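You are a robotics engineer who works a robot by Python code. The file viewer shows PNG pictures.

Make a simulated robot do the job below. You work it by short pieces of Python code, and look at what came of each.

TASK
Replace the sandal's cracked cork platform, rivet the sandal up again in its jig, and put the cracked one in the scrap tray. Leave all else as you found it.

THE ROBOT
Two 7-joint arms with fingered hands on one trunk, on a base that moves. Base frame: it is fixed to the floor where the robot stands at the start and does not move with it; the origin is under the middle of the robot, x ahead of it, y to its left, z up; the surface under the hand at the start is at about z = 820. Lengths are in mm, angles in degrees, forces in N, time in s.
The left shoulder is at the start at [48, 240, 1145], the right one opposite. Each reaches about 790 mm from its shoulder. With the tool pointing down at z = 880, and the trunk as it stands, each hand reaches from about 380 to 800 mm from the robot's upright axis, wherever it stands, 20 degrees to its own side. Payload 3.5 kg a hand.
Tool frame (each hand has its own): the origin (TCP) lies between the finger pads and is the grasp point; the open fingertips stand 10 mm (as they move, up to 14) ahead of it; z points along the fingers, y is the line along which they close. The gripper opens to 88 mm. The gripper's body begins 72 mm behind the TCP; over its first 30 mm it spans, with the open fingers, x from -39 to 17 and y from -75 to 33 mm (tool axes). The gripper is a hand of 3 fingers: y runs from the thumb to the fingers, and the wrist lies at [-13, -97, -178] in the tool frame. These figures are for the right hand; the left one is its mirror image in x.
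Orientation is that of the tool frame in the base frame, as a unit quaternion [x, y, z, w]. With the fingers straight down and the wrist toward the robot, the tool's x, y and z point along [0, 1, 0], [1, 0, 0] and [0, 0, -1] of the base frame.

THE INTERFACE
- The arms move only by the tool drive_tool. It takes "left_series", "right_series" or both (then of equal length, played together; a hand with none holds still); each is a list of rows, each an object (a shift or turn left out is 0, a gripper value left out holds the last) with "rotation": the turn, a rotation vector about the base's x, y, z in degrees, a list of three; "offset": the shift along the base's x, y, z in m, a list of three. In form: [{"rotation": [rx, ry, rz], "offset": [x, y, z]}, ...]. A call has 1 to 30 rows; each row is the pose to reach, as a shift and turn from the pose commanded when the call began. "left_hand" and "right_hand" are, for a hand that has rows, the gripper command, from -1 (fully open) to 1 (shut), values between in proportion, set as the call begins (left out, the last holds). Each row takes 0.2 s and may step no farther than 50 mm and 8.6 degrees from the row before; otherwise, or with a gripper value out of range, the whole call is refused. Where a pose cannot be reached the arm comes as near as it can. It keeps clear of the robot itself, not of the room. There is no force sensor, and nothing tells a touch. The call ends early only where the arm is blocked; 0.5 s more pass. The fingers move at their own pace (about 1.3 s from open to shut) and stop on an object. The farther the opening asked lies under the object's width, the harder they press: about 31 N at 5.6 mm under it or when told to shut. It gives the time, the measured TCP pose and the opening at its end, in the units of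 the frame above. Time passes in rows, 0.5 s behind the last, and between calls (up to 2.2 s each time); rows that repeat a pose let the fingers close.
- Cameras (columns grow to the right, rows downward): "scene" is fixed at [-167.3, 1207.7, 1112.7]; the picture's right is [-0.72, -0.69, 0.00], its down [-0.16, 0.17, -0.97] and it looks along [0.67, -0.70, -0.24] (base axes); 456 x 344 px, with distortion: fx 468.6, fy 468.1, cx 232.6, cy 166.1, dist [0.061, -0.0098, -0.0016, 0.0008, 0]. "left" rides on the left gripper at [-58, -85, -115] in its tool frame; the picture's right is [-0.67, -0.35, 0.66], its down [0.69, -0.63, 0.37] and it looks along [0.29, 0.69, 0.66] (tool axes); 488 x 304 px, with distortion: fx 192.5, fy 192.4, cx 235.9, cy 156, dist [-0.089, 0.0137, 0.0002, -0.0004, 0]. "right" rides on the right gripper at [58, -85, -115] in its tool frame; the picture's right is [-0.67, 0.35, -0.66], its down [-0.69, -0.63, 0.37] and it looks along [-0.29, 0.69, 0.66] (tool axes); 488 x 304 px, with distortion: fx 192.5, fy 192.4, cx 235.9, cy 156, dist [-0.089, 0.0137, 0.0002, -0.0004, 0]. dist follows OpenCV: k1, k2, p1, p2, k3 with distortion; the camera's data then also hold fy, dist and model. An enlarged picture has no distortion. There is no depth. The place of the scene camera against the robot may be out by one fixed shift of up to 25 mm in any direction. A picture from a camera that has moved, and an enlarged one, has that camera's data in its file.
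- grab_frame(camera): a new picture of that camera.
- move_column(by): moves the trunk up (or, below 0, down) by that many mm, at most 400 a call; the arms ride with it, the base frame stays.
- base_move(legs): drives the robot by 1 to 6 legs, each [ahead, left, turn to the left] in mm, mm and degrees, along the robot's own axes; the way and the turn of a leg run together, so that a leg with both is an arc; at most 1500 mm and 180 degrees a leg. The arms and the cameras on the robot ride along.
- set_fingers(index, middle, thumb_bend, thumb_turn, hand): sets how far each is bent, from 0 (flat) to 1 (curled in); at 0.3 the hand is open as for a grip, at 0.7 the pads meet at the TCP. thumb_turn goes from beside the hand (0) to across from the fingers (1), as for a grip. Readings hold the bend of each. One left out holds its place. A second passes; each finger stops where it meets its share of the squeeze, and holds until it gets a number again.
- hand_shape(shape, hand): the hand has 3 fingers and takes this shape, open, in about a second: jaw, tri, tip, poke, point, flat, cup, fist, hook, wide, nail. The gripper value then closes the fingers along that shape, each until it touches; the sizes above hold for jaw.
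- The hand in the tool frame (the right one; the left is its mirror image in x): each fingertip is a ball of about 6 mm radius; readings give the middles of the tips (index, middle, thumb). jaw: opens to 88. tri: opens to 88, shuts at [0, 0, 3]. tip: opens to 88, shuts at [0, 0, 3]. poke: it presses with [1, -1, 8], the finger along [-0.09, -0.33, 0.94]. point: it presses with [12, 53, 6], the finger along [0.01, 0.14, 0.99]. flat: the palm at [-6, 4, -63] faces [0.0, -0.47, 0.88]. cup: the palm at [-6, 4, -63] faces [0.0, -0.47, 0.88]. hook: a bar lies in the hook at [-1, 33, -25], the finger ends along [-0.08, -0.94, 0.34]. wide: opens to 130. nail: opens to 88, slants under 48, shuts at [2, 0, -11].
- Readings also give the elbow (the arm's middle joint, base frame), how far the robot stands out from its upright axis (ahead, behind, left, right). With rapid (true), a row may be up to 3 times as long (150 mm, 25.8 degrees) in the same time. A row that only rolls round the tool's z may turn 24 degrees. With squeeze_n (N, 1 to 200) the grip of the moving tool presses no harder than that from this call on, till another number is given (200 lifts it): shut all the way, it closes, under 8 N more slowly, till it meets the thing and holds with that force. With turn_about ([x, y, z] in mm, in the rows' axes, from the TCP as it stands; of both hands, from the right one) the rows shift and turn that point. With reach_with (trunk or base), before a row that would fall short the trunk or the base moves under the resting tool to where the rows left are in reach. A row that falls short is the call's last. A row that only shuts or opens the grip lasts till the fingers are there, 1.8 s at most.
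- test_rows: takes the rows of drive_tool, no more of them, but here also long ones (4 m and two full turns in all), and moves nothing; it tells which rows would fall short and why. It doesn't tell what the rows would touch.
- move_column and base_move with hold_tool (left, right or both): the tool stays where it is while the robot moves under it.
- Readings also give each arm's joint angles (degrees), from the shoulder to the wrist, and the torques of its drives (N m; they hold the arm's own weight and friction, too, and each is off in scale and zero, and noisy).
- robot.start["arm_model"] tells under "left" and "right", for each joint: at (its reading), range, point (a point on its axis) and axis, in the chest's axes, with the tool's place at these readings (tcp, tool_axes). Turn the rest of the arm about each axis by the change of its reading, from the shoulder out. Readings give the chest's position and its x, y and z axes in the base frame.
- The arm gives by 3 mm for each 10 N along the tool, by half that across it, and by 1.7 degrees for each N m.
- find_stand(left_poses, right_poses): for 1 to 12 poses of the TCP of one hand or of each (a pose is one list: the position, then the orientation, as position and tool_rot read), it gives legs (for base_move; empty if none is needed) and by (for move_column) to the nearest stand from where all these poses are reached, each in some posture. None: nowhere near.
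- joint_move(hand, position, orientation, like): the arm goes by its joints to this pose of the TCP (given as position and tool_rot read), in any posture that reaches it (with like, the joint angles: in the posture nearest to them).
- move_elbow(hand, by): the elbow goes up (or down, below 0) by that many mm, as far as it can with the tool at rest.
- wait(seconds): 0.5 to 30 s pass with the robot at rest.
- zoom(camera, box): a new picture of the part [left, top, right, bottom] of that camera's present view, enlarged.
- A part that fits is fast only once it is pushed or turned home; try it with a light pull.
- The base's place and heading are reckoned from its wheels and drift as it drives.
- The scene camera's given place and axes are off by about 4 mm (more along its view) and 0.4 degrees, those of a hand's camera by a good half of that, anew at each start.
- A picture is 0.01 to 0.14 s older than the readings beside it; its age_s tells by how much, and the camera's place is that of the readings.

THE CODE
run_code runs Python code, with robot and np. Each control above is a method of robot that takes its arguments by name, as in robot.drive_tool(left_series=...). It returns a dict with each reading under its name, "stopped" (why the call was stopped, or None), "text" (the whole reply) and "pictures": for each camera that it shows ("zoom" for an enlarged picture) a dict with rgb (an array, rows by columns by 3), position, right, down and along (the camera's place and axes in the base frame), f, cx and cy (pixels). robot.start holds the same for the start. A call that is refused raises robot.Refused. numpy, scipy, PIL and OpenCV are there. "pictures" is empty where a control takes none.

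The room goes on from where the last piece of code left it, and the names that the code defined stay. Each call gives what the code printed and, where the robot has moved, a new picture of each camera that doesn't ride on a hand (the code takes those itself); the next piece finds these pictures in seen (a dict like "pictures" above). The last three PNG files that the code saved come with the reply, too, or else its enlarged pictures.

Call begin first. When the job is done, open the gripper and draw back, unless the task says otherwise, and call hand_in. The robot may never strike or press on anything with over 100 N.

Request:
begin()

```text
The code runs in /workdir/runs/start0.
time: 0.0
left_position: [390.1, 403.6, 999.3]
left_tool_rot: [0.708, 0.707, -0.001, 0.0]
left_gripper_width: 87.7
left_shape: jaw
left_bend: [0.3, 0.3, 0.3, 0.97]
left_fingertips: [[-5.2, 48.5, 1.3], [9.6, 50.4, 2.5], [-0.9, -49.8, 1.0]]
left_joint angles: [-12.0, 81.0, 31.3, 130.1, 96.5, -86.1, 58.8]
left_joint torques: [4.64, 9.8, 4.4, 0.36, -0.07, 0.25, 0.08]
left_elbow: [43.3, 541.2, 1112.8]
right_position: [466.6, 27.9, 1041.2]
right_tool_rot: [0.707, 0.707, 0.001, 0.0]
right_gripper_width: 87.4
right_shape: jaw
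right_bend: [0.3, 0.3, 0.3, 0.97]
right_fingertips: [[4.7, 49.0, 1.9], [-9.1, 50.6, 3.2], [0.0, -49.4, 1.7]]
right_joint angles: [141.1, 33.0, -114.4, 109.2, -111.7, 64.0, -91.2]
right_joint torques: [11.43, 4.19, 4.27, -2.83, -0.24, 0.05, 0.02]
right_elbow: [296.3, -219.1, 1375.6]
trunk travel left (down, up): [-225.0, 230.0]
robot x, y, heading: [-1.9, 1.5, 0.1]
stands out: [531.0, 230.0, 611.0, 295.0]
chest position: [15.1, 1.9, 1148.0]
chest axes: [[0.9899, -0.0002, -0.142], [0.0, 1.0, -0.0018], [0.142, 0.0017, 0.9899]]
at 0 s; pictures: scene
```

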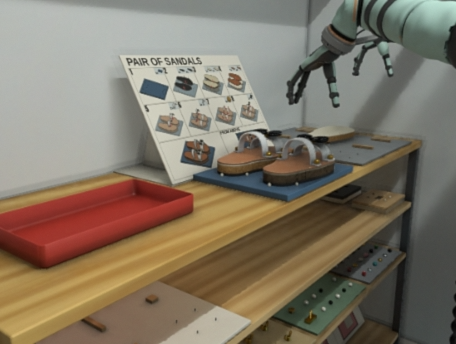

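```python
from PIL import Image
import json
def save(p,name,scale=1):
    im=Image.fromarray(np.asarray(p['rgb']).astype(np.uint8))
    if scale!=1: im=im.resize((int(im.width*scale),int(im.height*scale)),Image.LANCZOS)
    im.save(name)
r=robot.zoom(camera='scene',box=[115,45,285,195]); save(r['pictures']['zoom'],'z1.png')
print({k:(v if k!='rgb' else v.shape) for k,v in r['pictures']['zoom'].items()})
r=robot.zoom(camera='scene',box=[190,110,360,210]); save(r['pictures']['zoom'],'z2.png')
r=robot.zoom(camera='scene',box=[280,100,430,200]); save(r['pictures']['zoom'],'z3.png')
print(robot.start.keys())
print(robot.start['arm_model'])
```

```text
{'position': array([-167.3, 1207.7, 1112.7]), 'right': array([-0.7217, -0.6922,  0.    ]), 'down': array([-0.1639,  0.1709, -0.9716]), 'along': array([ 0.6725, -0.7012, -0.2368]), 'f': 1086.9, 'cx': 303.1, 'cy': 279.7, 'age_s': 0.038, 'rgb': (347, 456, 3)}
dict_keys(['stopped', 'text', 'time', 'left_position', 'left_tool_rot', 'left_gripper_width', 'left_shape', 'left_bend', 'left_fingertips', 'left_joint angles', 'left_joint torques', 'left_elbow', 'right_position', 'right_tool_rot', 'right_gripper_width', 'right_shape', 'right_bend', 'right_fingertips', 'right_joint angles', 'right_joint torques', 'right_elbow', 'trunk travel left (down, up)', 'robot x, y, heading', 'stands out', 'chest position', 'chest axes', 'pictures', 'arm_model'])
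{'left': {'at': [-12.04, 81.04, 31.31, 130.05, 96.47, -86.13, 58.78], 'range': [[-66.0, 170.0], [-23.0, 147.0], [-147.0, 147.0], [2.0, 144.0], [-164.0, 164.0], [-164.0, 164.0], [-172.0, 172.0]], 'point': [[37.2, 171.0, 1.2], [33.0, 238.3, 1.7], [24.7, 327.3, -11.4], [32.2, 538.9, -32.2], [118.2, 514.7, 2.8], [268.4, 411.8, 70.9], [307.4, 411.9, 32.2]], 'axis': [[0.0009, -0.9548, -0.2972], [0.9784, 0.0622, -0.1969], [0.0918, -0.9852, 0.145], [0.3504, -0.1043, -0.9308], [-0.7726, 0.5296, -0.3502], [-0.8762, -0.4492, -0.1746], [-0.7101, -0.0022, 0.7042]], 'slides': [False, False, False, False, False, False, False], 'tcp': [389.8, 399.6, -91.2], 'tool_axes': [[-0.0009, 1.0, 0.0022], [0.9897, 0.0006, 0.1433], [0.1433, 0.0023, -0.9897]]}, 'right': {'at': [141.07, 33.01, -114.38, 109.24, -111.68, 63.99, -91.21], 'range': [[-66.0, 170.0], [-23.0, 147.0], [-147.0, 147.0], [2.0, 144.0], [-164.0, 164.0], [-164.0, 164.0], [-172.0, 172.0]], 'point': [[37.2, -175.0, 0.6], [49.7, -232.0, 34.4], [104.1, -235.7, 106.4], [245.0, -220.6, 265.1], [289.0, -142.0, 232.2], [338.1, 10.8, 122.5], [377.2, 11.0, 83.8]], 'axis': [[-0.0004, -0.9559, 0.2939], [0.7794, -0.1845, -0.5988], [0.6027, -0.0406, 0.797], [-0.6392, 0.5733, 0.5126], [0.2525, 0.786, -0.5643], [-0.2538, 0.0236, -0.967], [0.7105, 0.0032, -0.7037]], 'slides': [False, False, False, False, False, False, False], 'tcp': [459.6, 24.2, -39.5], 'tool_axes': [[0.0007, 1.0, 0.0052], [0.9896, -0.0014, 0.144], [0.144, 0.0051, -0.9896]]}}
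at 0 s; pictures: z1.png, z2.png, z3.png
```

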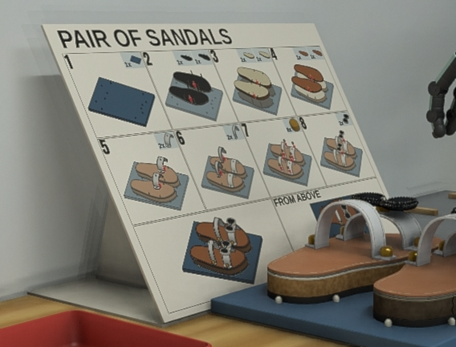

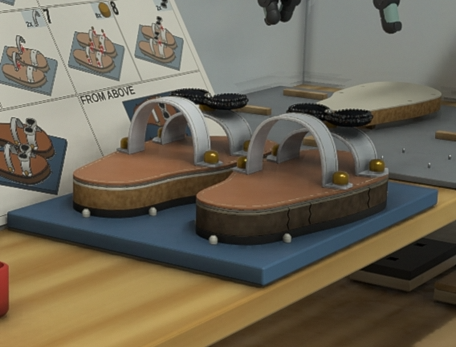

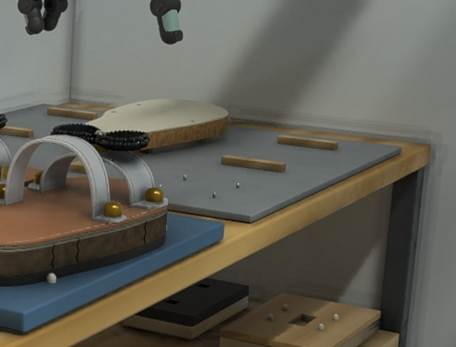

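```python
r=robot.grab_frame(camera='left'); save(r['pictures']['left'],'l.png',2)
print({k:(v if k!='rgb' else v.shape) for k,v in r['pictures']['left'].items()})
r=robot.grab_frame(camera='right'); save(r['pictures']['right'],'r.png',2)
print({k:(v if k!='rgb' else v.shape) for k,v in r['pictures']['right'].items()})
```

```text
{'position': array([ 305.8,  346.3, 1113.3]), 'right': array([-0.349 , -0.6703, -0.6549]), 'down': array([-0.6297,  0.6853, -0.3658]), 'along': array([ 0.6941,  0.2847, -0.6612]), 'f': 192.5, 'cx': 235.9, 'cy': 156.0, 'fy': 192.4, 'dist': array([-0.089 ,  0.0137,  0.0002, -0.0004,  0.    ]), 'model': 'radial', 'age_s': 0.035, 'rgb': (304, 488, 3)}
{'position': array([ 381.9,   84.4, 1155.8]), 'right': array([ 0.3483, -0.6719,  0.6537]), 'down': array([-0.6298, -0.6843, -0.3678]), 'along': array([ 0.6943, -0.2836, -0.6614]), 'f': 192.5, 'cx': 235.9, 'cy': 156.0, 'fy': 192.4, 'dist': array([-0.089 ,  0.0137,  0.0002, -0.0004,  0.    ]), 'model': 'radial', 'age_s': 0.042, 'rgb': (304, 488, 3)}
at 0 s; pictures: l.png, r.png
```

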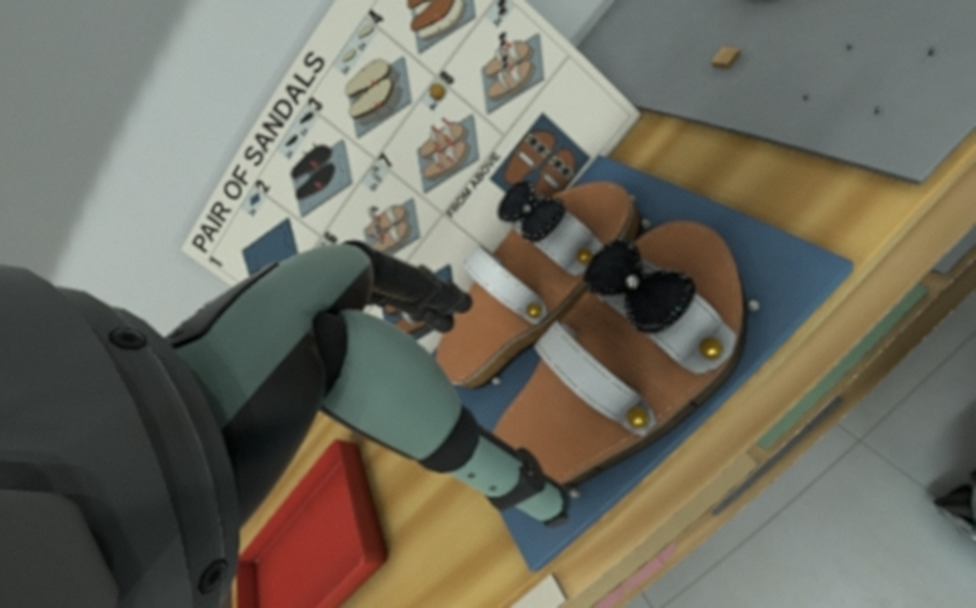

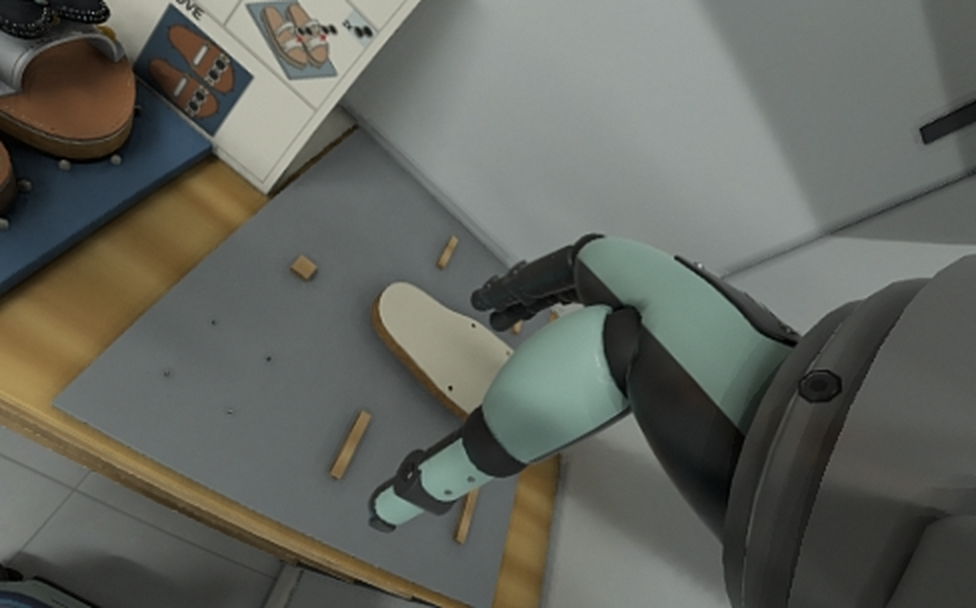

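```python
def Z(cam,box,name=None,scale=2):
    r=robot.zoom(camera=cam,box=[int(b) for b in box]); p=r['pictures']['zoom']
    if name: save(p,name,scale)
    return p
Z('scene',[122,62,192,114],'z1.png')
Z('scene',[185,60,255,112],'z2.png')
Z('scene',[145,95,265,175],'z3.png')
```

```text
at 0 s; pictures: z1.png, z2.png, z3.png
```

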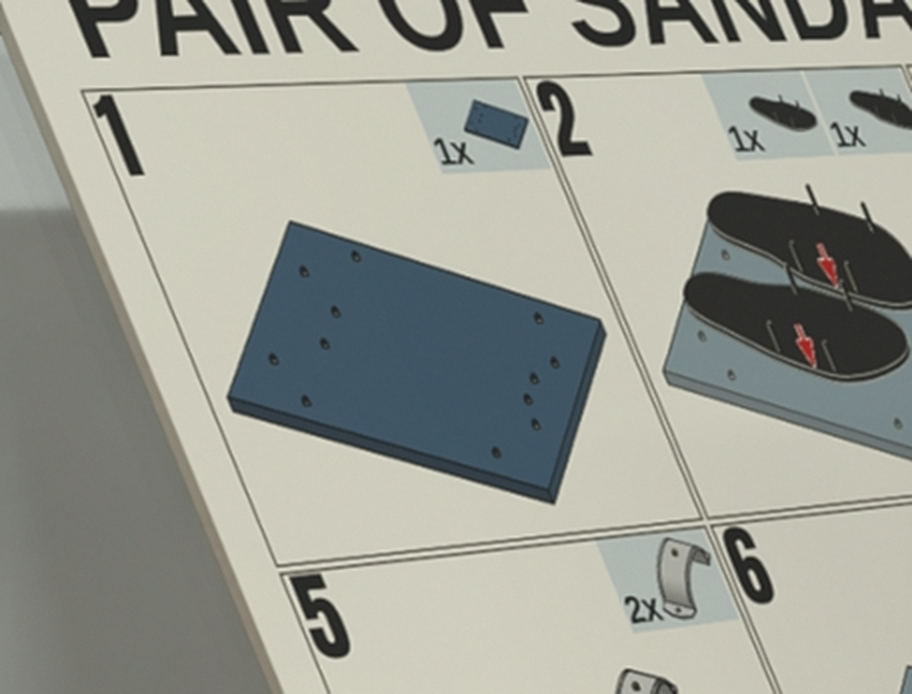

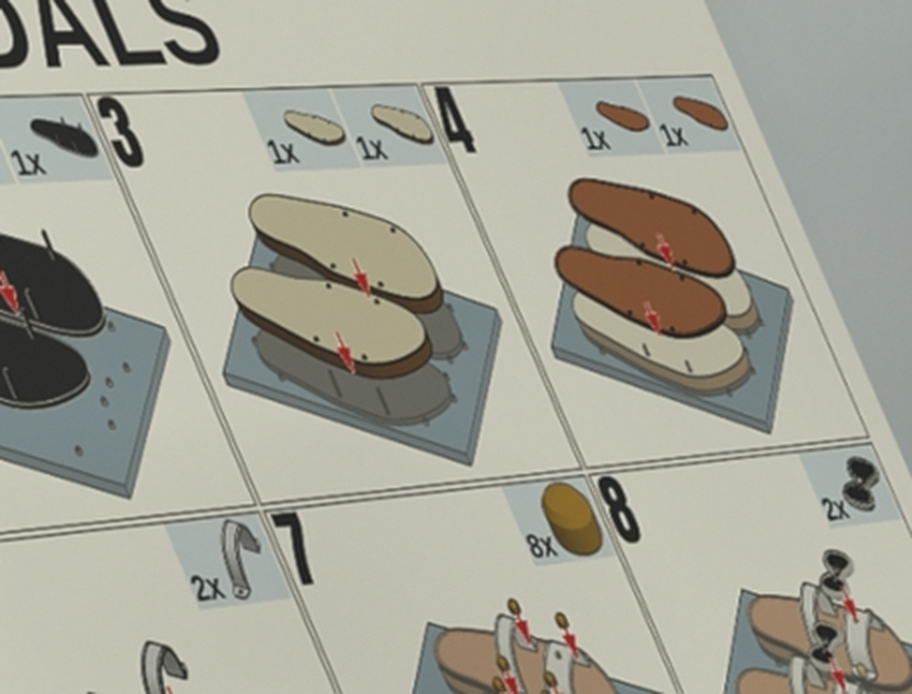

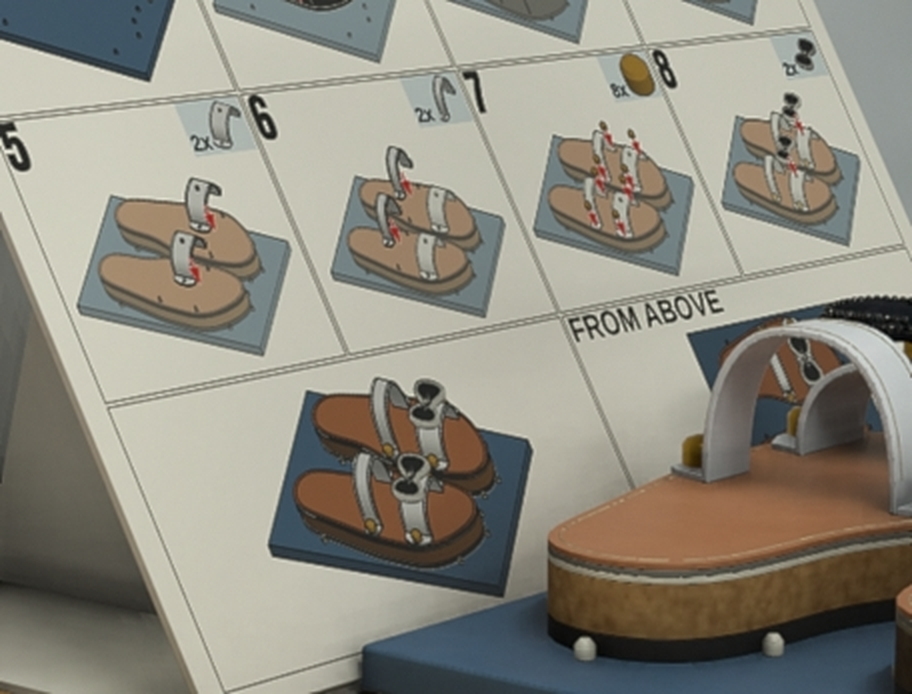

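```python
Z('left',[110,0,290,130],'z1.png')
Z('left',[240,80,400,240],'z2.png')
Z('left',[200,0,320,110],'z3.png')
```

```text
at 0 s; pictures: z1.png, z2.png, z3.png
```

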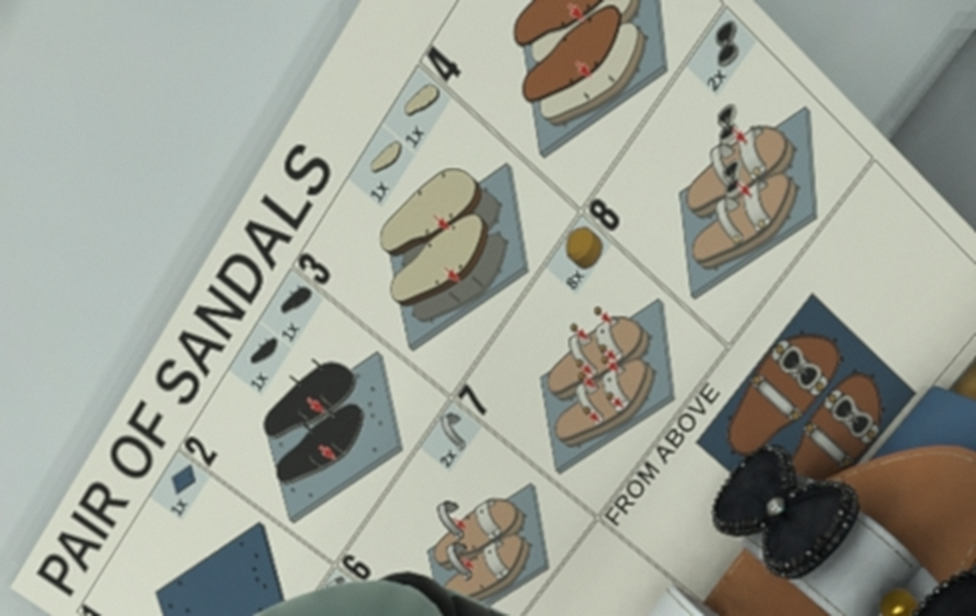

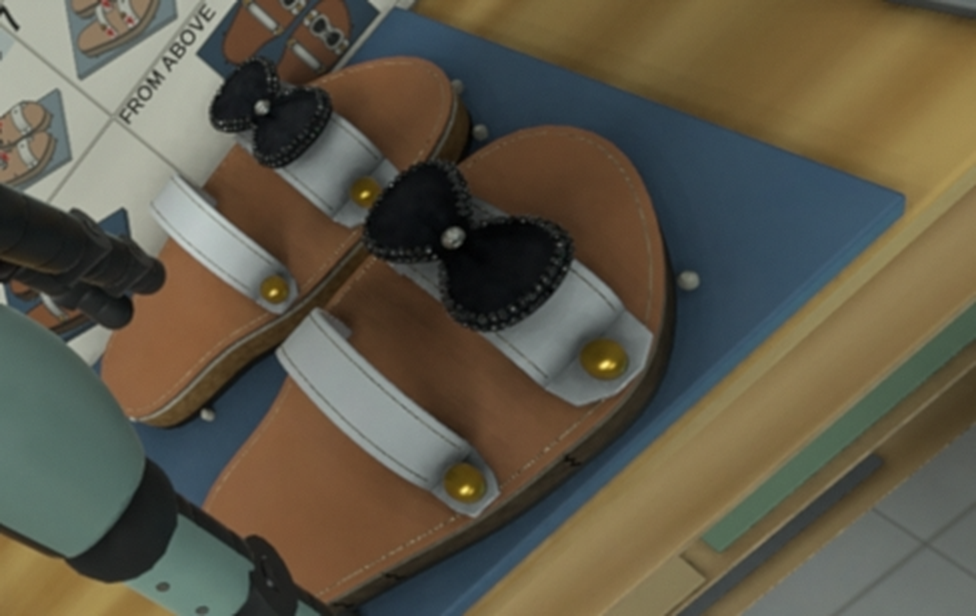

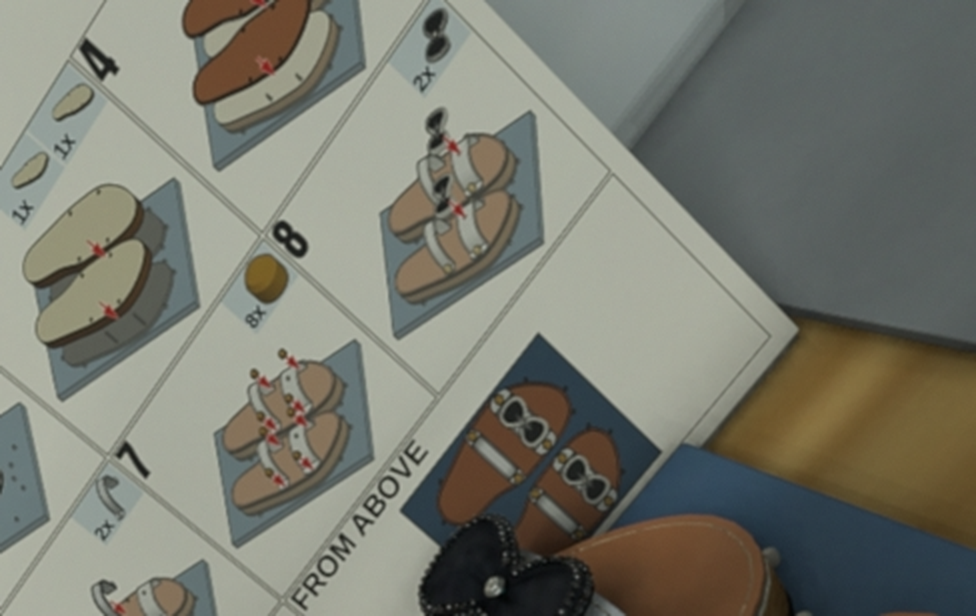

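```python
import cv2
from scipy.spatial.transform import Rotation as Rot
from PIL import ImageDraw
np.set_printoptions(precision=2,suppress=True,linewidth=160)
def camR(p): return np.array([p['right'],p['down'],p['along']],float)
def proj(p,X):
    X=np.asarray(X,float); c=(X-np.asarray(p['position']))@camR(p).T
    x=c[...,0]/c[...,2]; y=c[...,1]/c[...,2]
    if p.get('dist') is not None:
        k1,k2,p1,p2,k3=p['dist']; r2=x*x+y*y; s=1+k1*r2+k2*r2*r2+k3*r2**3
        x,y=x*s+2*p1*x*y+p2*(r2+2*x*x), y*s+p1*(r2+2*y*y)+2*p2*x*y
    u=p['f']*x+p['cx']; v=p.get('fy',p['f'])*y+p['cy']
    bad=c[...,2]<=0
    return np.stack([np.where(bad,-1e4,u),np.where(bad,-1e4,v)],-1)
def ray(p,u,v):
    K=np.array([[p['f'],0,p['cx']],[0,p.get('fy',p['f']),p['cy']],[0,0,1.]])
    d=np.array(p['dist'],float) if p.get('dist') is not None else np.zeros(5)
    n=cv2.undistortPointsIter(np.array([[[u,v]]],float),K,d,None,None,(3,100,1e-10))[0,0]
    w=camR(p).T@np.array([n[0],n[1],1]); return np.asarray(p['position'],float),w/np.linalg.norm(w)
def onz(p,u,v,z):
    o,d=ray(p,u,v); return o+d*(z-o[2])/d[2]
def tri(obs):
    A=np.zeros((3,3));b=np.zeros(3);rs=[]
    for p,u,v in obs:
        o,d=ray(p,u,v);M=np.eye(3)-np.outer(d,d);A+=M;b+=M@o;rs.append((o,M))
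    X=np.linalg.solve(A,b); return X,np.array([np.linalg.norm(M@(X-o)) for o,M in rs])
def ortho(p,z,x0,x1,y0,y1,s=3,name=None,grid=20):
    # picture: up=+x, left=+y
    xs=x1-(np.arange(int((x1-x0)*s))+.5)/s; ys=y1-(np.arange(int((y1-y0)*s))+.5)/s
    Y,X=np.meshgrid(ys,xs); uv=proj(p,np.stack([X,Y,np.full_like(X,z)],-1)).astype(np.float32)
    im=cv2.remap(np.asarray(p['rgb']).astype(np.uint8),uv[...,0],uv[...,1],cv2.INTER_CUBIC)
    I=Image.fromarray(im)
    if grid:
        d=ImageDraw.Draw(I,'RGBA')
        for x in np.arange(np.ceil(x0/grid)*grid,x1,grid):
            d.line([(0,(x1-x)*s),(I.width,(x1-x)*s)],fill=(255,255,0,60)); d.text((2,(x1-x)*s),'%d'%x,fill=(255,0,0))
        for y in np.arange(np.ceil(y0/grid)*grid,y1,grid):
            d.line([((y1-y)*s,0),((y1-y)*s,I.height)],fill=(255,255,0,60)); d.text(((y1-y)*s,2),'%d'%y,fill=(255,0,0))
    if name: I.save(name)
    return I
def G(cam,name=None,scale=2):
    p=robot.grab_frame(camera=cam)['pictures'][cam]
    if name: save(p,name,scale)
    return p
pl=G('left');pr=G('right');ps=G('scene')
ortho(pl,820,250,800,50,900,1.3,'o1.png',50);ortho(pr,820,250,800,-300,350,1.5,'o2.png',50);ortho(ps,820,250,800,-200,1000,1,'o3.png',50)
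print(robot.start['text'])
```

```text
time: 0.0
left_position: [390.1, 403.6, 999.3]
left_tool_rot: [0.708, 0.707, -0.001, 0.0]
left_gripper_width: 87.7
left_shape: jaw
left_bend: [0.3, 0.3, 0.3, 0.97]
left_fingertips: [[-5.2, 48.5, 1.3], [9.6, 50.4, 2.5], [-0.9, -49.8, 1.0]]
left_joint angles: [-12.0, 81.0, 31.3, 130.1, 96.5, -86.1, 58.8]
left_joint torques: [4.64, 9.8, 4.4, 0.36, -0.07, 0.25, 0.08]
left_elbow: [43.3, 541.2, 1112.8]
right_position: [466.6, 27.9, 1041.2]
right_tool_rot: [0.707, 0.707, 0.001, 0.0]
right_gripper_width: 87.4
right_shape: jaw
right_bend: [0.3, 0.3, 0.3, 0.97]
right_fingertips: [[4.7, 49.0, 1.9], [-9.1, 50.6, 3.2], [0.0, -49.4, 1.7]]
right_joint angles: [141.1, 33.0, -114.4, 109.2, -111.7, 64.0, -91.2]
right_joint torques: [11.43, 4.19, 4.27, -2.83, -0.24, 0.05, 0.02]
right_elbow: [296.3, -219.1, 1375.6]
trunk travel left (down, up): [-225.0, 230.0]
robot x, y, heading: [-1.9, 1.5, 0.1]
stands out: [531.0, 230.0, 611.0, 295.0]
chest position: [15.1, 1.9, 1148.0]
chest axes: [[0.9899, -0.0002, -0.142], [0.0, 1.0, -0.0018], [0.142, 0.0017, 0.9899]]
at 0 s; pictures: o1.png, o2.png, o3.png
```

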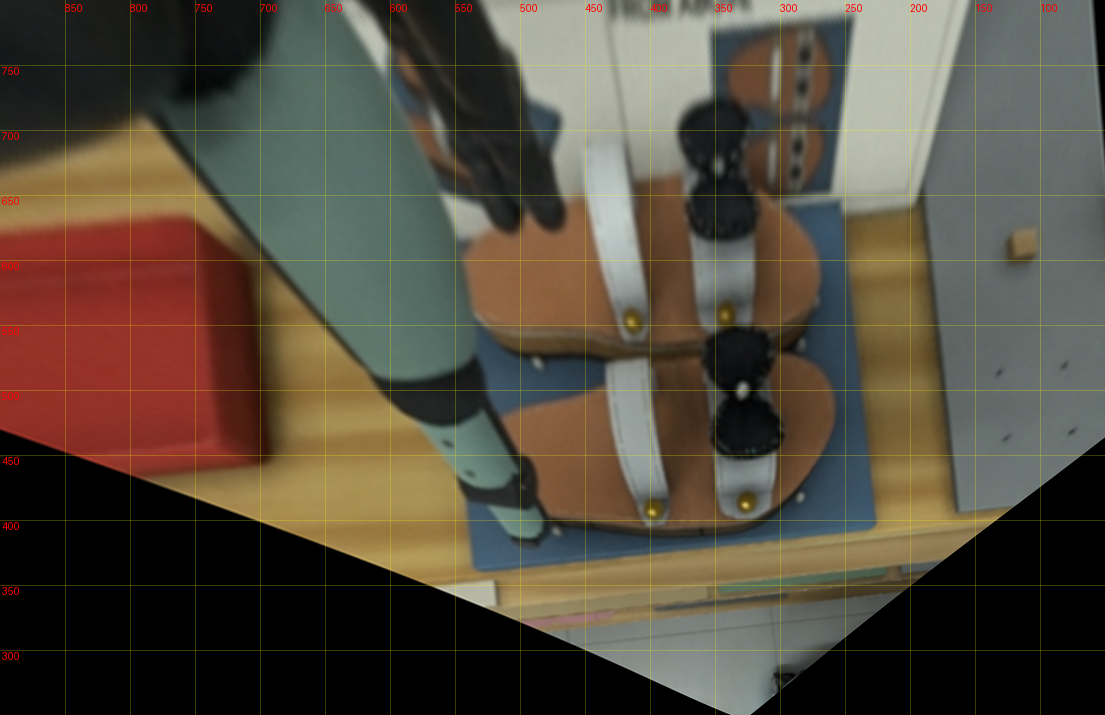

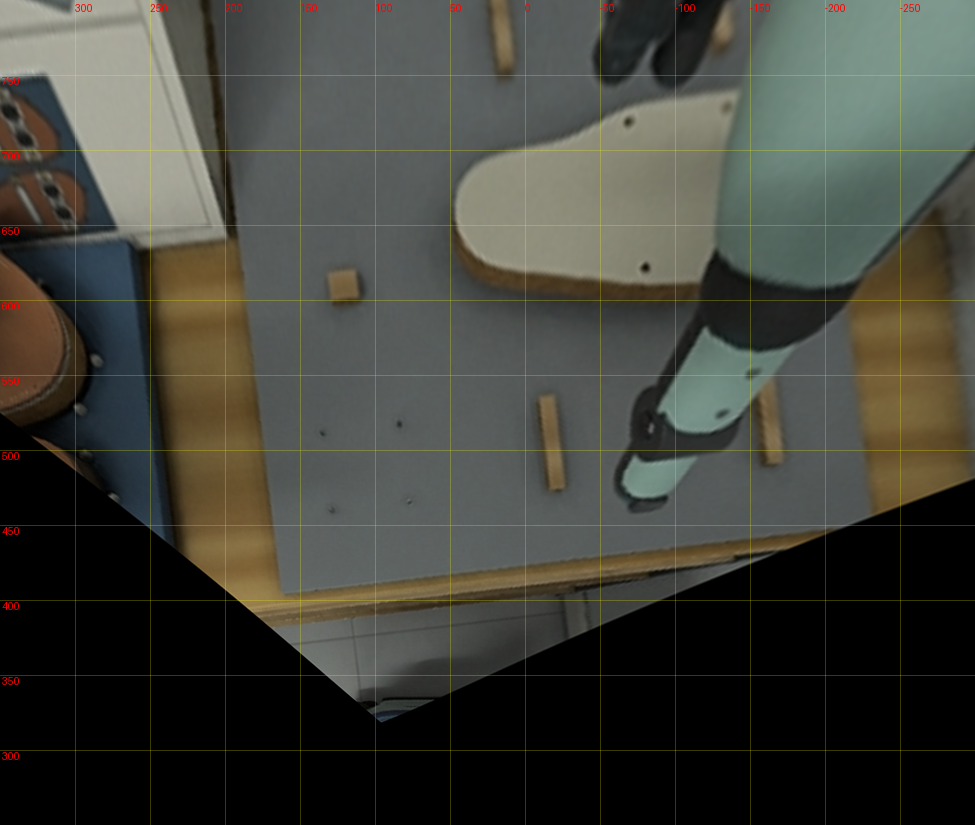

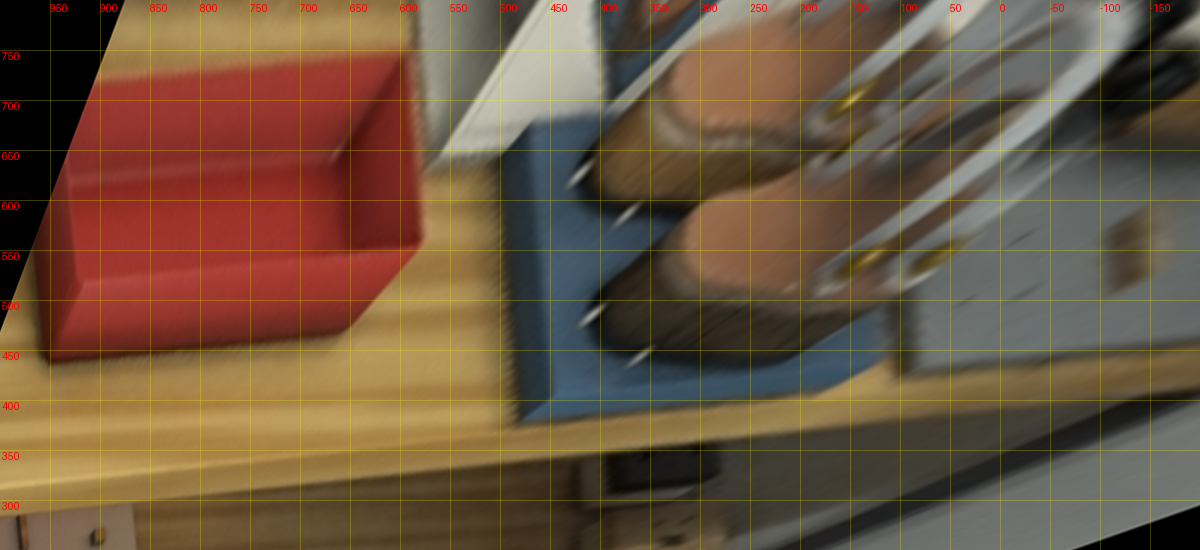

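```python
RD=np.array([[0,1,0],[1,0,0],[0,0,-1.]])
def Rz(a): return Rot.from_euler('z',a,degrees=True).as_matrix()
def Rx(a): return Rot.from_euler('x',a,degrees=True).as_matrix()
def Ry(a): return Rot.from_euler('y',a,degrees=True).as_matrix()
def Ryaw(a): return Rz(a)@RD
def pose(P,R): return [float(v) for v in P]+[float(v) for v in Rot.from_matrix(R).as_quat()]
rp=[pose((400,390,870),Ryaw(96)),pose((490,345,870),Ryaw(96)),pose((460,130,830),Ryaw(96)),pose((515,85,830),Ryaw(96)),pose((640,-30,850),Ryaw(6)),pose((440,430,850),Ryaw(6)),pose((440,430,960),Ryaw(6)),pose((505,-60,835),Ryaw(6))]
lp=[pose((440,430,850),Ryaw(6)),pose((540,830,880),Ryaw(6))]
print(robot.find_stand(right_poses=rp)['text'])
print(robot.find_stand(right_poses=rp,left_poses=lp)['text'])
print(robot.find_stand(left_poses=[pose((400,390,870),Ryaw(-84)),pose((490,345,870),Ryaw(-84)),pose((460,130,830),Ryaw(-84)),pose((515,85,830),Ryaw(-84))]+rp[4:]+lp[1:])['text'])
```

```text
legs: [[75.0, 225.0, 0.0]]
by: -100.0
legs: [[75.0, 300.0, 0.0]]
by: 0.0
legs: None
by: None
at 0 s; pictures: scene
```

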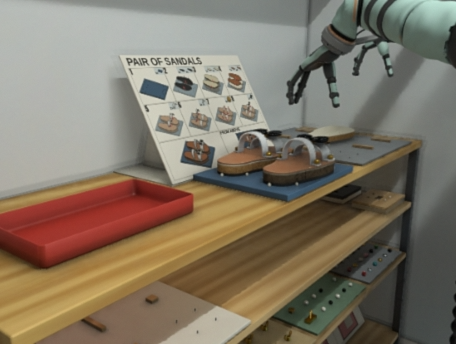

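```python
last=dict(robot.start)
def upd(r):
    global last
    for k,v in r.items():
        if k!='pictures': last[k]=v
    return r
def meas(h): return np.array(last[h+'_position'],float),Rot.from_quat(last[h+'_tool_rot']).as_matrix()
cmd={h:meas(h) for h in('left','right')}
def sync(h=None):
    for k in ([h] if h else ['left','right']): cmd[k]=meas(k)
def mkrows(h,P,R,step=40,rstep=7,n=None):
    P0,R0=cmd[h]; rv=Rot.from_matrix(R@R0.T).as_rotvec(degrees=True); d=np.asarray(P,float)-P0
    if n is None: n=int(max(1,np.ceil(np.linalg.norm(d)/step),np.ceil(np.linalg.norm(rv)/rstep)))
    return [{'offset':[float(x) for x in d*(i+1)/n/1000],'rotation':[float(x) for x in rv*(i+1)/n]} for i in range(n)]
def st(h):
    P,R=meas(h); Pc,Rc=cmd[h]
    return '%s P=%s dP=%s dR=%s w=%.1f'%(h,P,P-Pc,Rot.from_matrix(R@Rc.T).as_rotvec(degrees=True),last[h+'_gripper_width'])
def go(h,P=None,R=None,grip=None,step=40,rstep=7,hold=0,sq=None,v=True,**kw):
    P=cmd[h][0] if P is None else np.asarray(P,float); R=cmd[h][1] if R is None else R
    while True:
        rows=mkrows(h,P,R,step,rstep); P0,R0=cmd[h]
        more=len(rows)>30-hold
        if more: rows=rows[:30-hold]
        else: rows=rows+[rows[-1]]*hold
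        a={h+'_series':rows}; a.update(kw)
        if grip is not None: a[h+'_hand']=float(grip)
        if sq is not None: a['squeeze_n']=sq
        r=upd(robot.drive_tool(**a))
        cmd[h]=(P0+np.array(rows[-1]['offset'])*1000,Rot.from_rotvec(rows[-1]['rotation'],degrees=True).as_matrix()@R0)
        if r['stopped']:
            print('STOPPED',r['stopped']); print(st(h)); sync(h); return r
        if not more: break
    if v: print(st(h))
    return r
def rel(h,d,**kw): return go(h,cmd[h][0]+np.asarray(d,float),**kw)
def test(h,P,R):
    return robot.test_rows(**{h+'_series':mkrows(h,P,R,n=1)})['text']
# camera mounts
def cammount(h):
    sx=1 if h=='right' else -1
    t=np.array([58*sx,-85,-115.]); 
    p=G(h); P,R=meas(h)
    return R.T@(p['position']-P), R.T@camR(p).T
CM={h:cammount(h) for h in('left','right')}
print(CM)
r=go('left',(390,420,1100))
print(r['text'])
G('left','l.png')
```

```text
{'left': (array([ -57.58,  -84.38, -113.8 ]), array([[-0.67,  0.68,  0.29],
       [-0.35, -0.63,  0.69],
       [ 0.66,  0.37,  0.66]])), 'right': (array([  56.66,  -84.54, -114.64]), array([[-0.67, -0.68, -0.28],
       [ 0.35, -0.63,  0.69],
       [-0.65,  0.37,  0.66]]))}
left P=[ 388.8  418.9 1101. ] dP=[-1.2 -1.1  1. ] dR=[0. 0. 0.] w=87.7
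time: 1.9
left_position: [388.8, 418.9, 1101.0]
left_tool_rot: [0.708, 0.707, -0.001, 0.0]
left_gripper_width: 87.7
left_shape: jaw
left_bend: [0.3, 0.3, 0.3, 0.97]
left_fingertips: [[-5.2, 48.5, 1.3], [9.6, 50.4, 2.5], [-0.9, -49.8, 1.0]]
left_joint angles: [-12.5, 90.0, 47.9, 121.9, 117.0, -96.9, 59.0]
left_joint torques: [4.46, 10.32, 4.55, -0.86, 0.02, 0.11, 0.12]
left_elbow: [56.0, 541.8, 1160.6]
right_position: [466.8, 28.1, 1041.2]
right_tool_rot: [0.707, 0.707, 0.0, 0.0]
right_gripper_width: 87.4
right_shape: jaw
right_bend: [0.3, 0.3, 0.3, 0.97]
right_fingertips: [[4.7, 49.0, 1.9], [-9.1, 50.6, 3.2], [0.0, -49.4, 1.7]]
right_joint angles: [141.1, 32.9, -114.4, 109.1, -111.6, 64.0, -91.4]
right_joint torques: [11.27, 3.93, 4.43, -3.08, -0.2, 0.02, 0.01]
right_elbow: [296.3, -219.1, 1375.6]
left joints allow a turn about the tool's z of: [70.0, -100.0]
trunk travel left (down, up): [-225.0, 230.0]
robot x, y, heading: [-1.9, 1.5, 0.1]
stands out: [531.0, 230.0, 609.0, 295.0]
chest position: [15.1, 1.9, 1148.0]
chest axes: [[0.9899, -0.0003, -0.142], [0.0, 1.0, -0.0018], [0.142, 0.0017, 0.9899]]
at 2 s; pictures: scene, l.png
```

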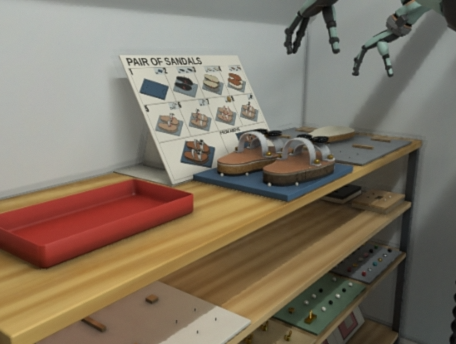

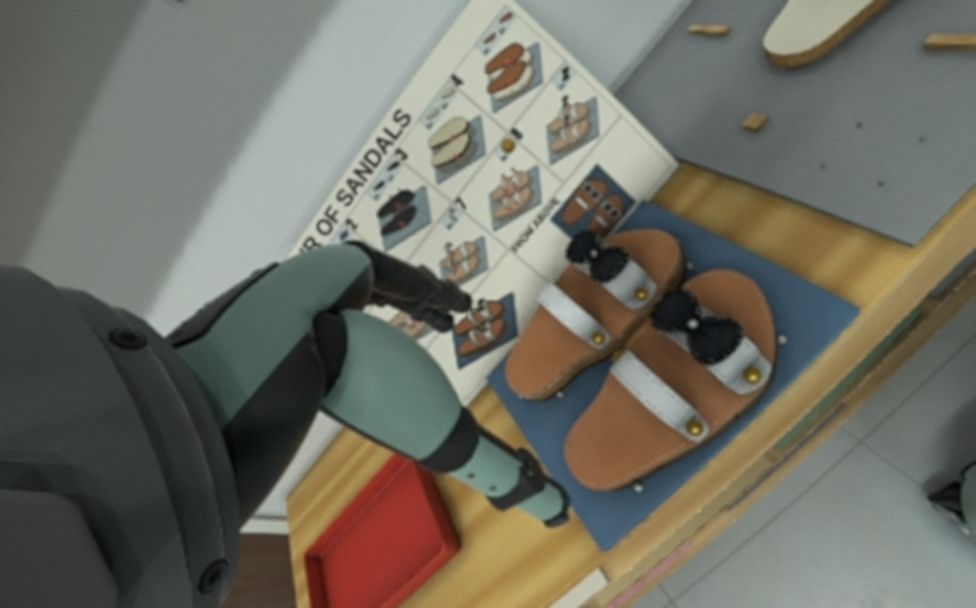

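```python
pl2=G('left')
for z in (0,60,120): print(onz(pl2,465,248,z), onz(pl,467,250,z))
print(tri([(pl2,465,248),(pl,467,250)]))
Z('left',[400,200,488,300],'z1.png',1.5)
Z('right',[0,220,140,304],'z2.png',1.5)
r=robot.grab_frame(camera='left')
ortho(pl2,820,250,800,0,1000,1.1,'o1.png',50)
```

```text
[214.47 181.12   0.  ] [216.44 184.75   0.  ]
[218.93 189.92  60.  ] [221.25 193.46  60.  ]
[223.4  198.72 120.  ] [226.07 202.17 120.  ]
(array([ 203.46,  160.3 , -155.15]), array([1.98, 1.98]))
at 2 s; pictures: z1.png, z2.png, o1.png
```

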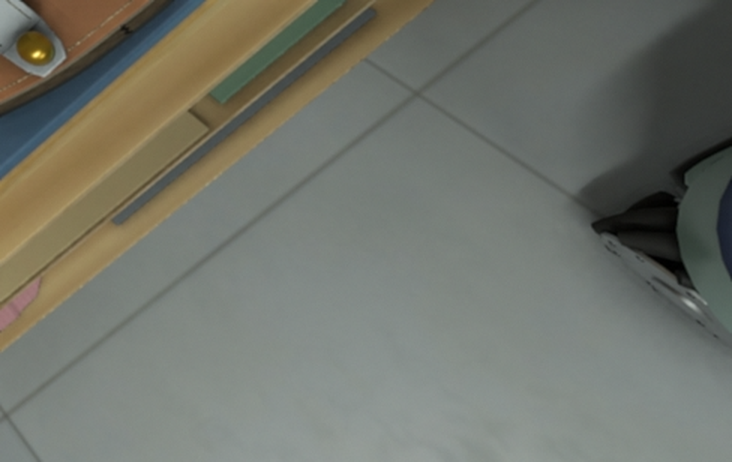

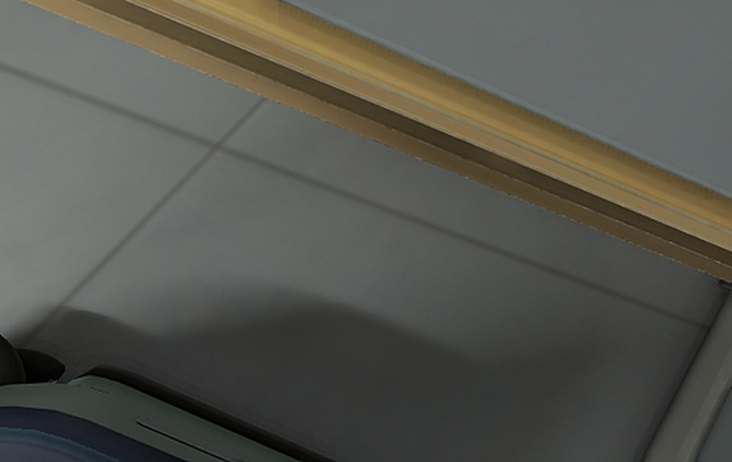

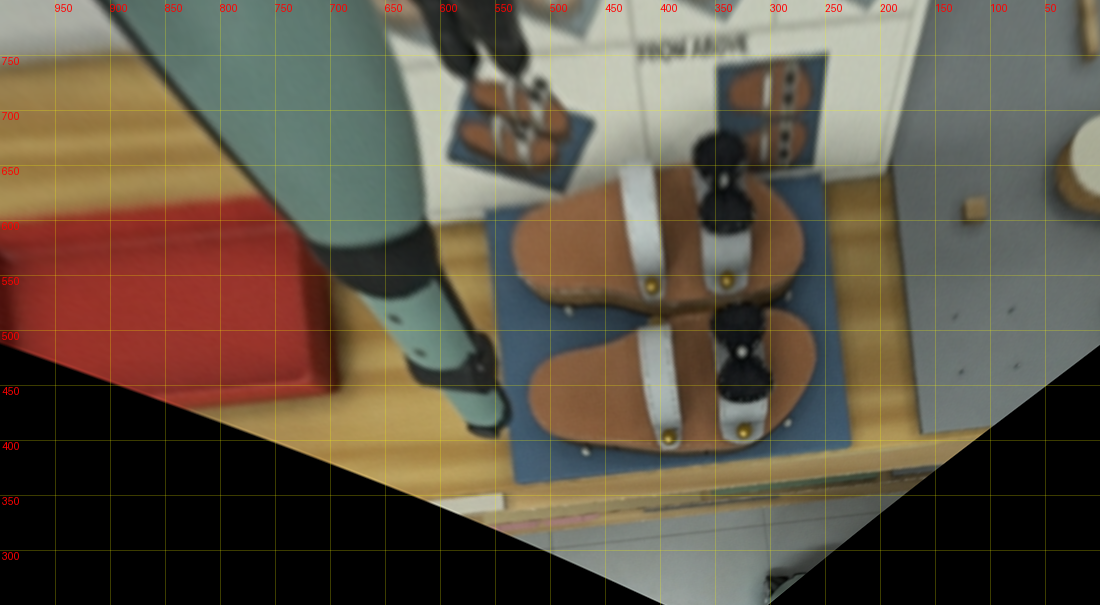

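```python
T=[((400,390,870),96),((480,340,870),96),((460,130,830),96),((515,85,830),96),((640,-30,850),6),((440,430,850),6),((440,430,960),6),((505,-60,835),6)]
for b in [(0,200),(20,280)]:
    print('BASE',b)
    for P,a in T:
        print(P,a,test('right',np.array(P)-[b[0],b[1],0],Ryaw(a)))
```

```text
BASE (0, 200)
(400, 390, 870) 96 right hand would fall short: row 1 (row 1: joint 7 at its end (1 is at the shoulder); short by 38.0 mm and 15.0 degrees; another posture of the arm reaches the last pose; with reach_with the robot looks for a place from which the rows are in reach)
right fingertips at the last pose, as now bent (base frame): [[389.0, 237.0, 870.0], [403.0, 240.0, 869.0], [404.0, 139.0, 871.0]]
(480, 340, 870) 96 every row is in reach
right fingertips at the last pose, as now bent (base frame): [[469.0, 187.0, 870.0], [483.0, 190.0, 869.0], [484.0, 89.0, 871.0]]
(460, 130, 830) 96 every row is in reach
right fingertips at the last pose, as now bent (base frame): [[449.0, -23.0, 830.0], [463.0, -20.0, 829.0], [464.0, -121.0, 831.0]]
(515, 85, 830) 96 every row is in reach
right fingertips at the last pose, as now bent (base frame): [[504.0, -68.0, 830.0], [518.0, -65.0, 829.0], [519.0, -166.0, 831.0]]
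(640, -30, 850) 6 every row is in reach
right fingertips at the last pose, as now bent (base frame): [[687.0, -221.0, 850.0], [690.0, -235.0, 849.0], [589.0, -236.0, 851.0]]
(440, 430, 850) 6 every row is in reach
right fingertips at the last pose, as now bent (base frame): [[487.0, 239.0, 850.0], [490.0, 225.0, 849.0], [389.0, 224.0, 851.0]]
(440, 430, 960) 6 every row is in reach
right fingertips at the last pose, as now bent (base frame): [[487.0, 239.0, 960.0], [490.0, 225.0, 959.0], [389.0, 224.0, 961.0]]
(505, -60, 835) 6 every row is in reach
right fingertips at the last pose, as now bent (base frame): [[552.0, -251.0, 835.0], [555.0, -265.0, 834.0], [454.0, -266.0, 836.0]]
BASE (20, 280)
(400, 390, 870) 96 every row is in reach
right fingertips at the last pose, as now bent (base frame): [[369.0, 157.0, 870.0], [383.0, 160.0, 869.0], [384.0, 59.0, 871.0]]
(480, 340, 870) 96 every row is in reach
right fingertips at the last pose, as now bent (base frame): [[449.0, 107.0, 870.0], [463.0, 110.0, 869.0], [464.0, 9.0, 871.0]]
(460, 130, 830) 96 every row is in reach
right fingertips at the last pose, as now bent (base frame): [[429.0, -103.0, 830.0], [443.0, -100.0, 829.0], [444.0, -201.0, 831.0]]
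(515, 85, 830) 96 every row is in reach
right fingertips at the last pose, as now bent (base frame): [[484.0, -148.0, 830.0], [498.0, -145.0, 829.0], [499.0, -246.0, 831.0]]
(640, -30, 850) 6 every row is in reach
right fingertips at the last pose, as now bent (base frame): [[667.0, -301.0, 850.0], [670.0, -315.0, 849.0], [569.0, -316.0, 851.0]]
(440, 430, 850) 6 every row is in reach
right fingertips at the last pose, as now bent (base frame): [[467.0, 159.0, 850.0], [470.0, 145.0, 849.0], [369.0, 144.0, 851.0]]
(440, 430, 960) 6 every row is in reach
right fingertips at the last pose, as now bent (base frame): [[467.0, 159.0, 960.0], [470.0, 145.0, 959.0], [369.0, 144.0, 961.0]]
(505, -60, 835) 6 every row is in reach
right fingertips at the last pose, as now bent (base frame): [[532.0, -331.0, 835.0], [535.0, -345.0, 834.0], [434.0, -346.0, 836.0]]
at 2 s; pictures: scene
```

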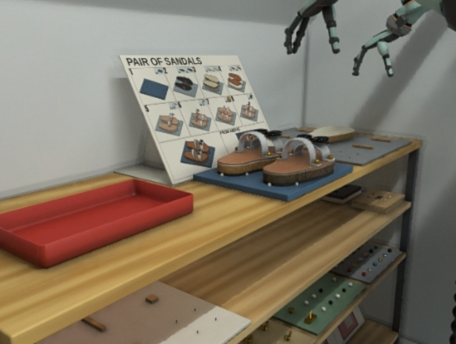

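```python
r=upd(robot.base_move(legs=[[0,290,0]])); print(r['text']); sync()
G('left','l.png');G('right','r.png')
```

```text
time: 4.3
left_position: [386.5, 703.8, 1100.9]
left_tool_rot: [0.706, 0.708, -0.001, 0.001]
left_gripper_width: 87.7
left_shape: jaw
left_bend: [0.3, 0.3, 0.3, 0.97]
left_fingertips: [[-5.2, 48.5, 1.3], [9.6, 50.4, 2.5], [-0.9, -49.8, 1.0]]
left_joint angles: [-12.5, 89.9, 47.9, 121.9, 117.1, -97.0, 59.0]
left_joint torques: [5.09, 10.43, 4.48, -0.68, 0.03, 0.36, 0.08]
left_elbow: [48.8, 828.3, 1162.7]
right_position: [466.3, 314.9, 1041.2]
right_tool_rot: [0.706, 0.708, -0.002, 0.0]
right_gripper_width: 87.5
right_shape: jaw
right_bend: [0.3, 0.3, 0.3, 0.97]
right_fingertips: [[4.7, 49.0, 1.9], [-9.1, 50.6, 3.2], [0.0, -49.4, 1.7]]
right_joint angles: [141.1, 32.9, -114.3, 109.1, -111.5, 64.0, -91.4]
right_joint torques: [11.49, 4.46, 3.95, -2.71, -0.27, -0.06, 0.04]
right_elbow: [294.7, 69.3, 1377.4]
trunk travel left (down, up): [-225.0, 230.0]
robot x, y, heading: [-2.5, 282.7, 0.1]
stands out: [531.0, 230.0, 610.0, 293.0]
chest position: [15.2, 287.1, 1148.5]
chest axes: [[0.9899, 0.0028, -0.1421], [-0.0033, 1.0, -0.0033], [0.1421, 0.0037, 0.9899]]
at 4 s; pictures: scene, l.png, r.png
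```

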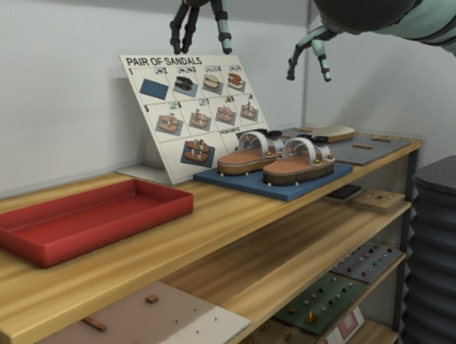

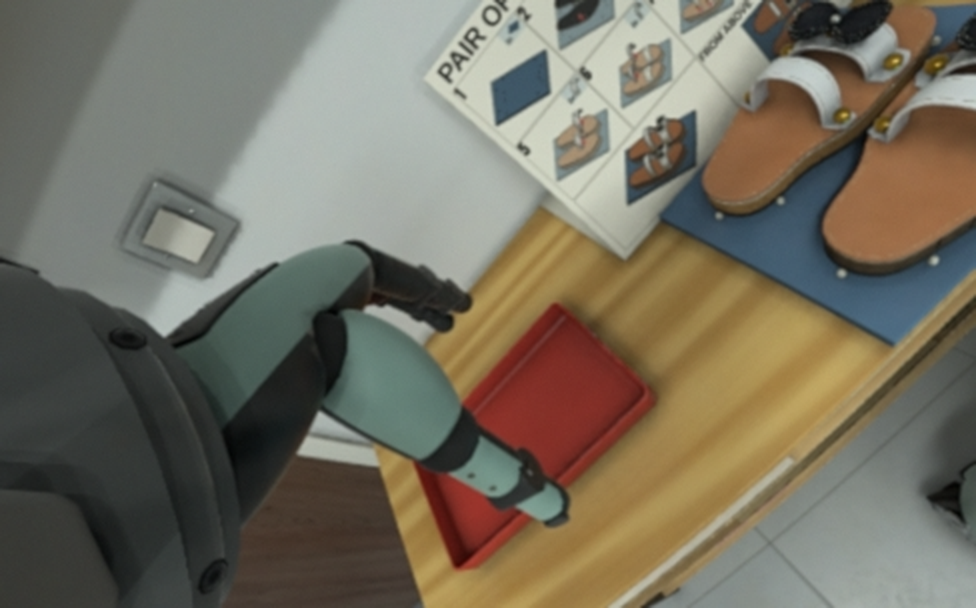

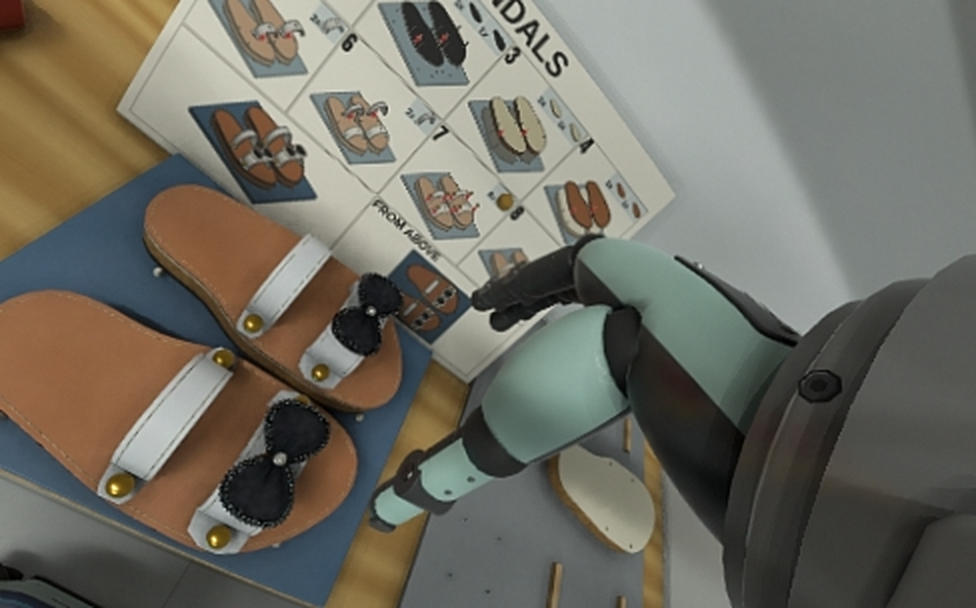

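```python
def campose(h):
    P,R=meas(h); t,Rc=CM[h]
    Rw=R@Rc
    return dict(position=P+R@t,right=Rw[:,0],down=Rw[:,1],along=Rw[:,2],f=192.5,fy=192.4,cx=235.9,cy=156.,dist=np.array([-0.089,0.0137,0.0002,-0.0004,0]))
def ZP(cam,X,w=81,name=None,scale=2):
    if cam=='scene': p=ps; W,H=456,344
    else: p=campose(cam); W,H=488,304
    u,v=proj(p,X); hh=w*H/W
    l=np.clip(u-w/2,0,W-w); t=np.clip(v-hh/2,0,H-hh)
    p=Z(cam,[round(l),round(t),round(l+w),round(t+hh)],name,scale)
    if cam!='scene': p['tcp']=meas(cam)
    return p
print(cammount('right'),cammount('left'))
a1=Z('right',[40,165,200,290],'z1.png')
a2=ZP('left',(480,390,870),90,'z2.png')
a3=ZP('scene',(440,370,870),76,'z3.png')
print({k:(v if k!='rgb' else v.shape) for k,v in a1.items()})
```

```text
(array([  57.51,  -84.16, -115.62]), array([[-0.67, -0.68, -0.28],
       [ 0.35, -0.63,  0.69],
       [-0.65,  0.37,  0.66]])) (array([ -56.68,  -84.76, -114.24]), array([[-0.67,  0.69,  0.29],
       [-0.35, -0.63,  0.69],
       [ 0.66,  0.37,  0.66]]))
{'position': array([ 382.3,  372.5, 1156.9]), 'right': array([ 0.35, -0.67,  0.65]), 'down': array([-0.63, -0.69, -0.36]), 'along': array([ 0.69, -0.28, -0.66]), 'f': 413.8, 'cx': 521.9, 'cy': -19.5, 'age_s': 0.032, 'rgb': (308, 488, 3)}
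at 4 s; pictures: z1.png, z2.png, z3.png
```

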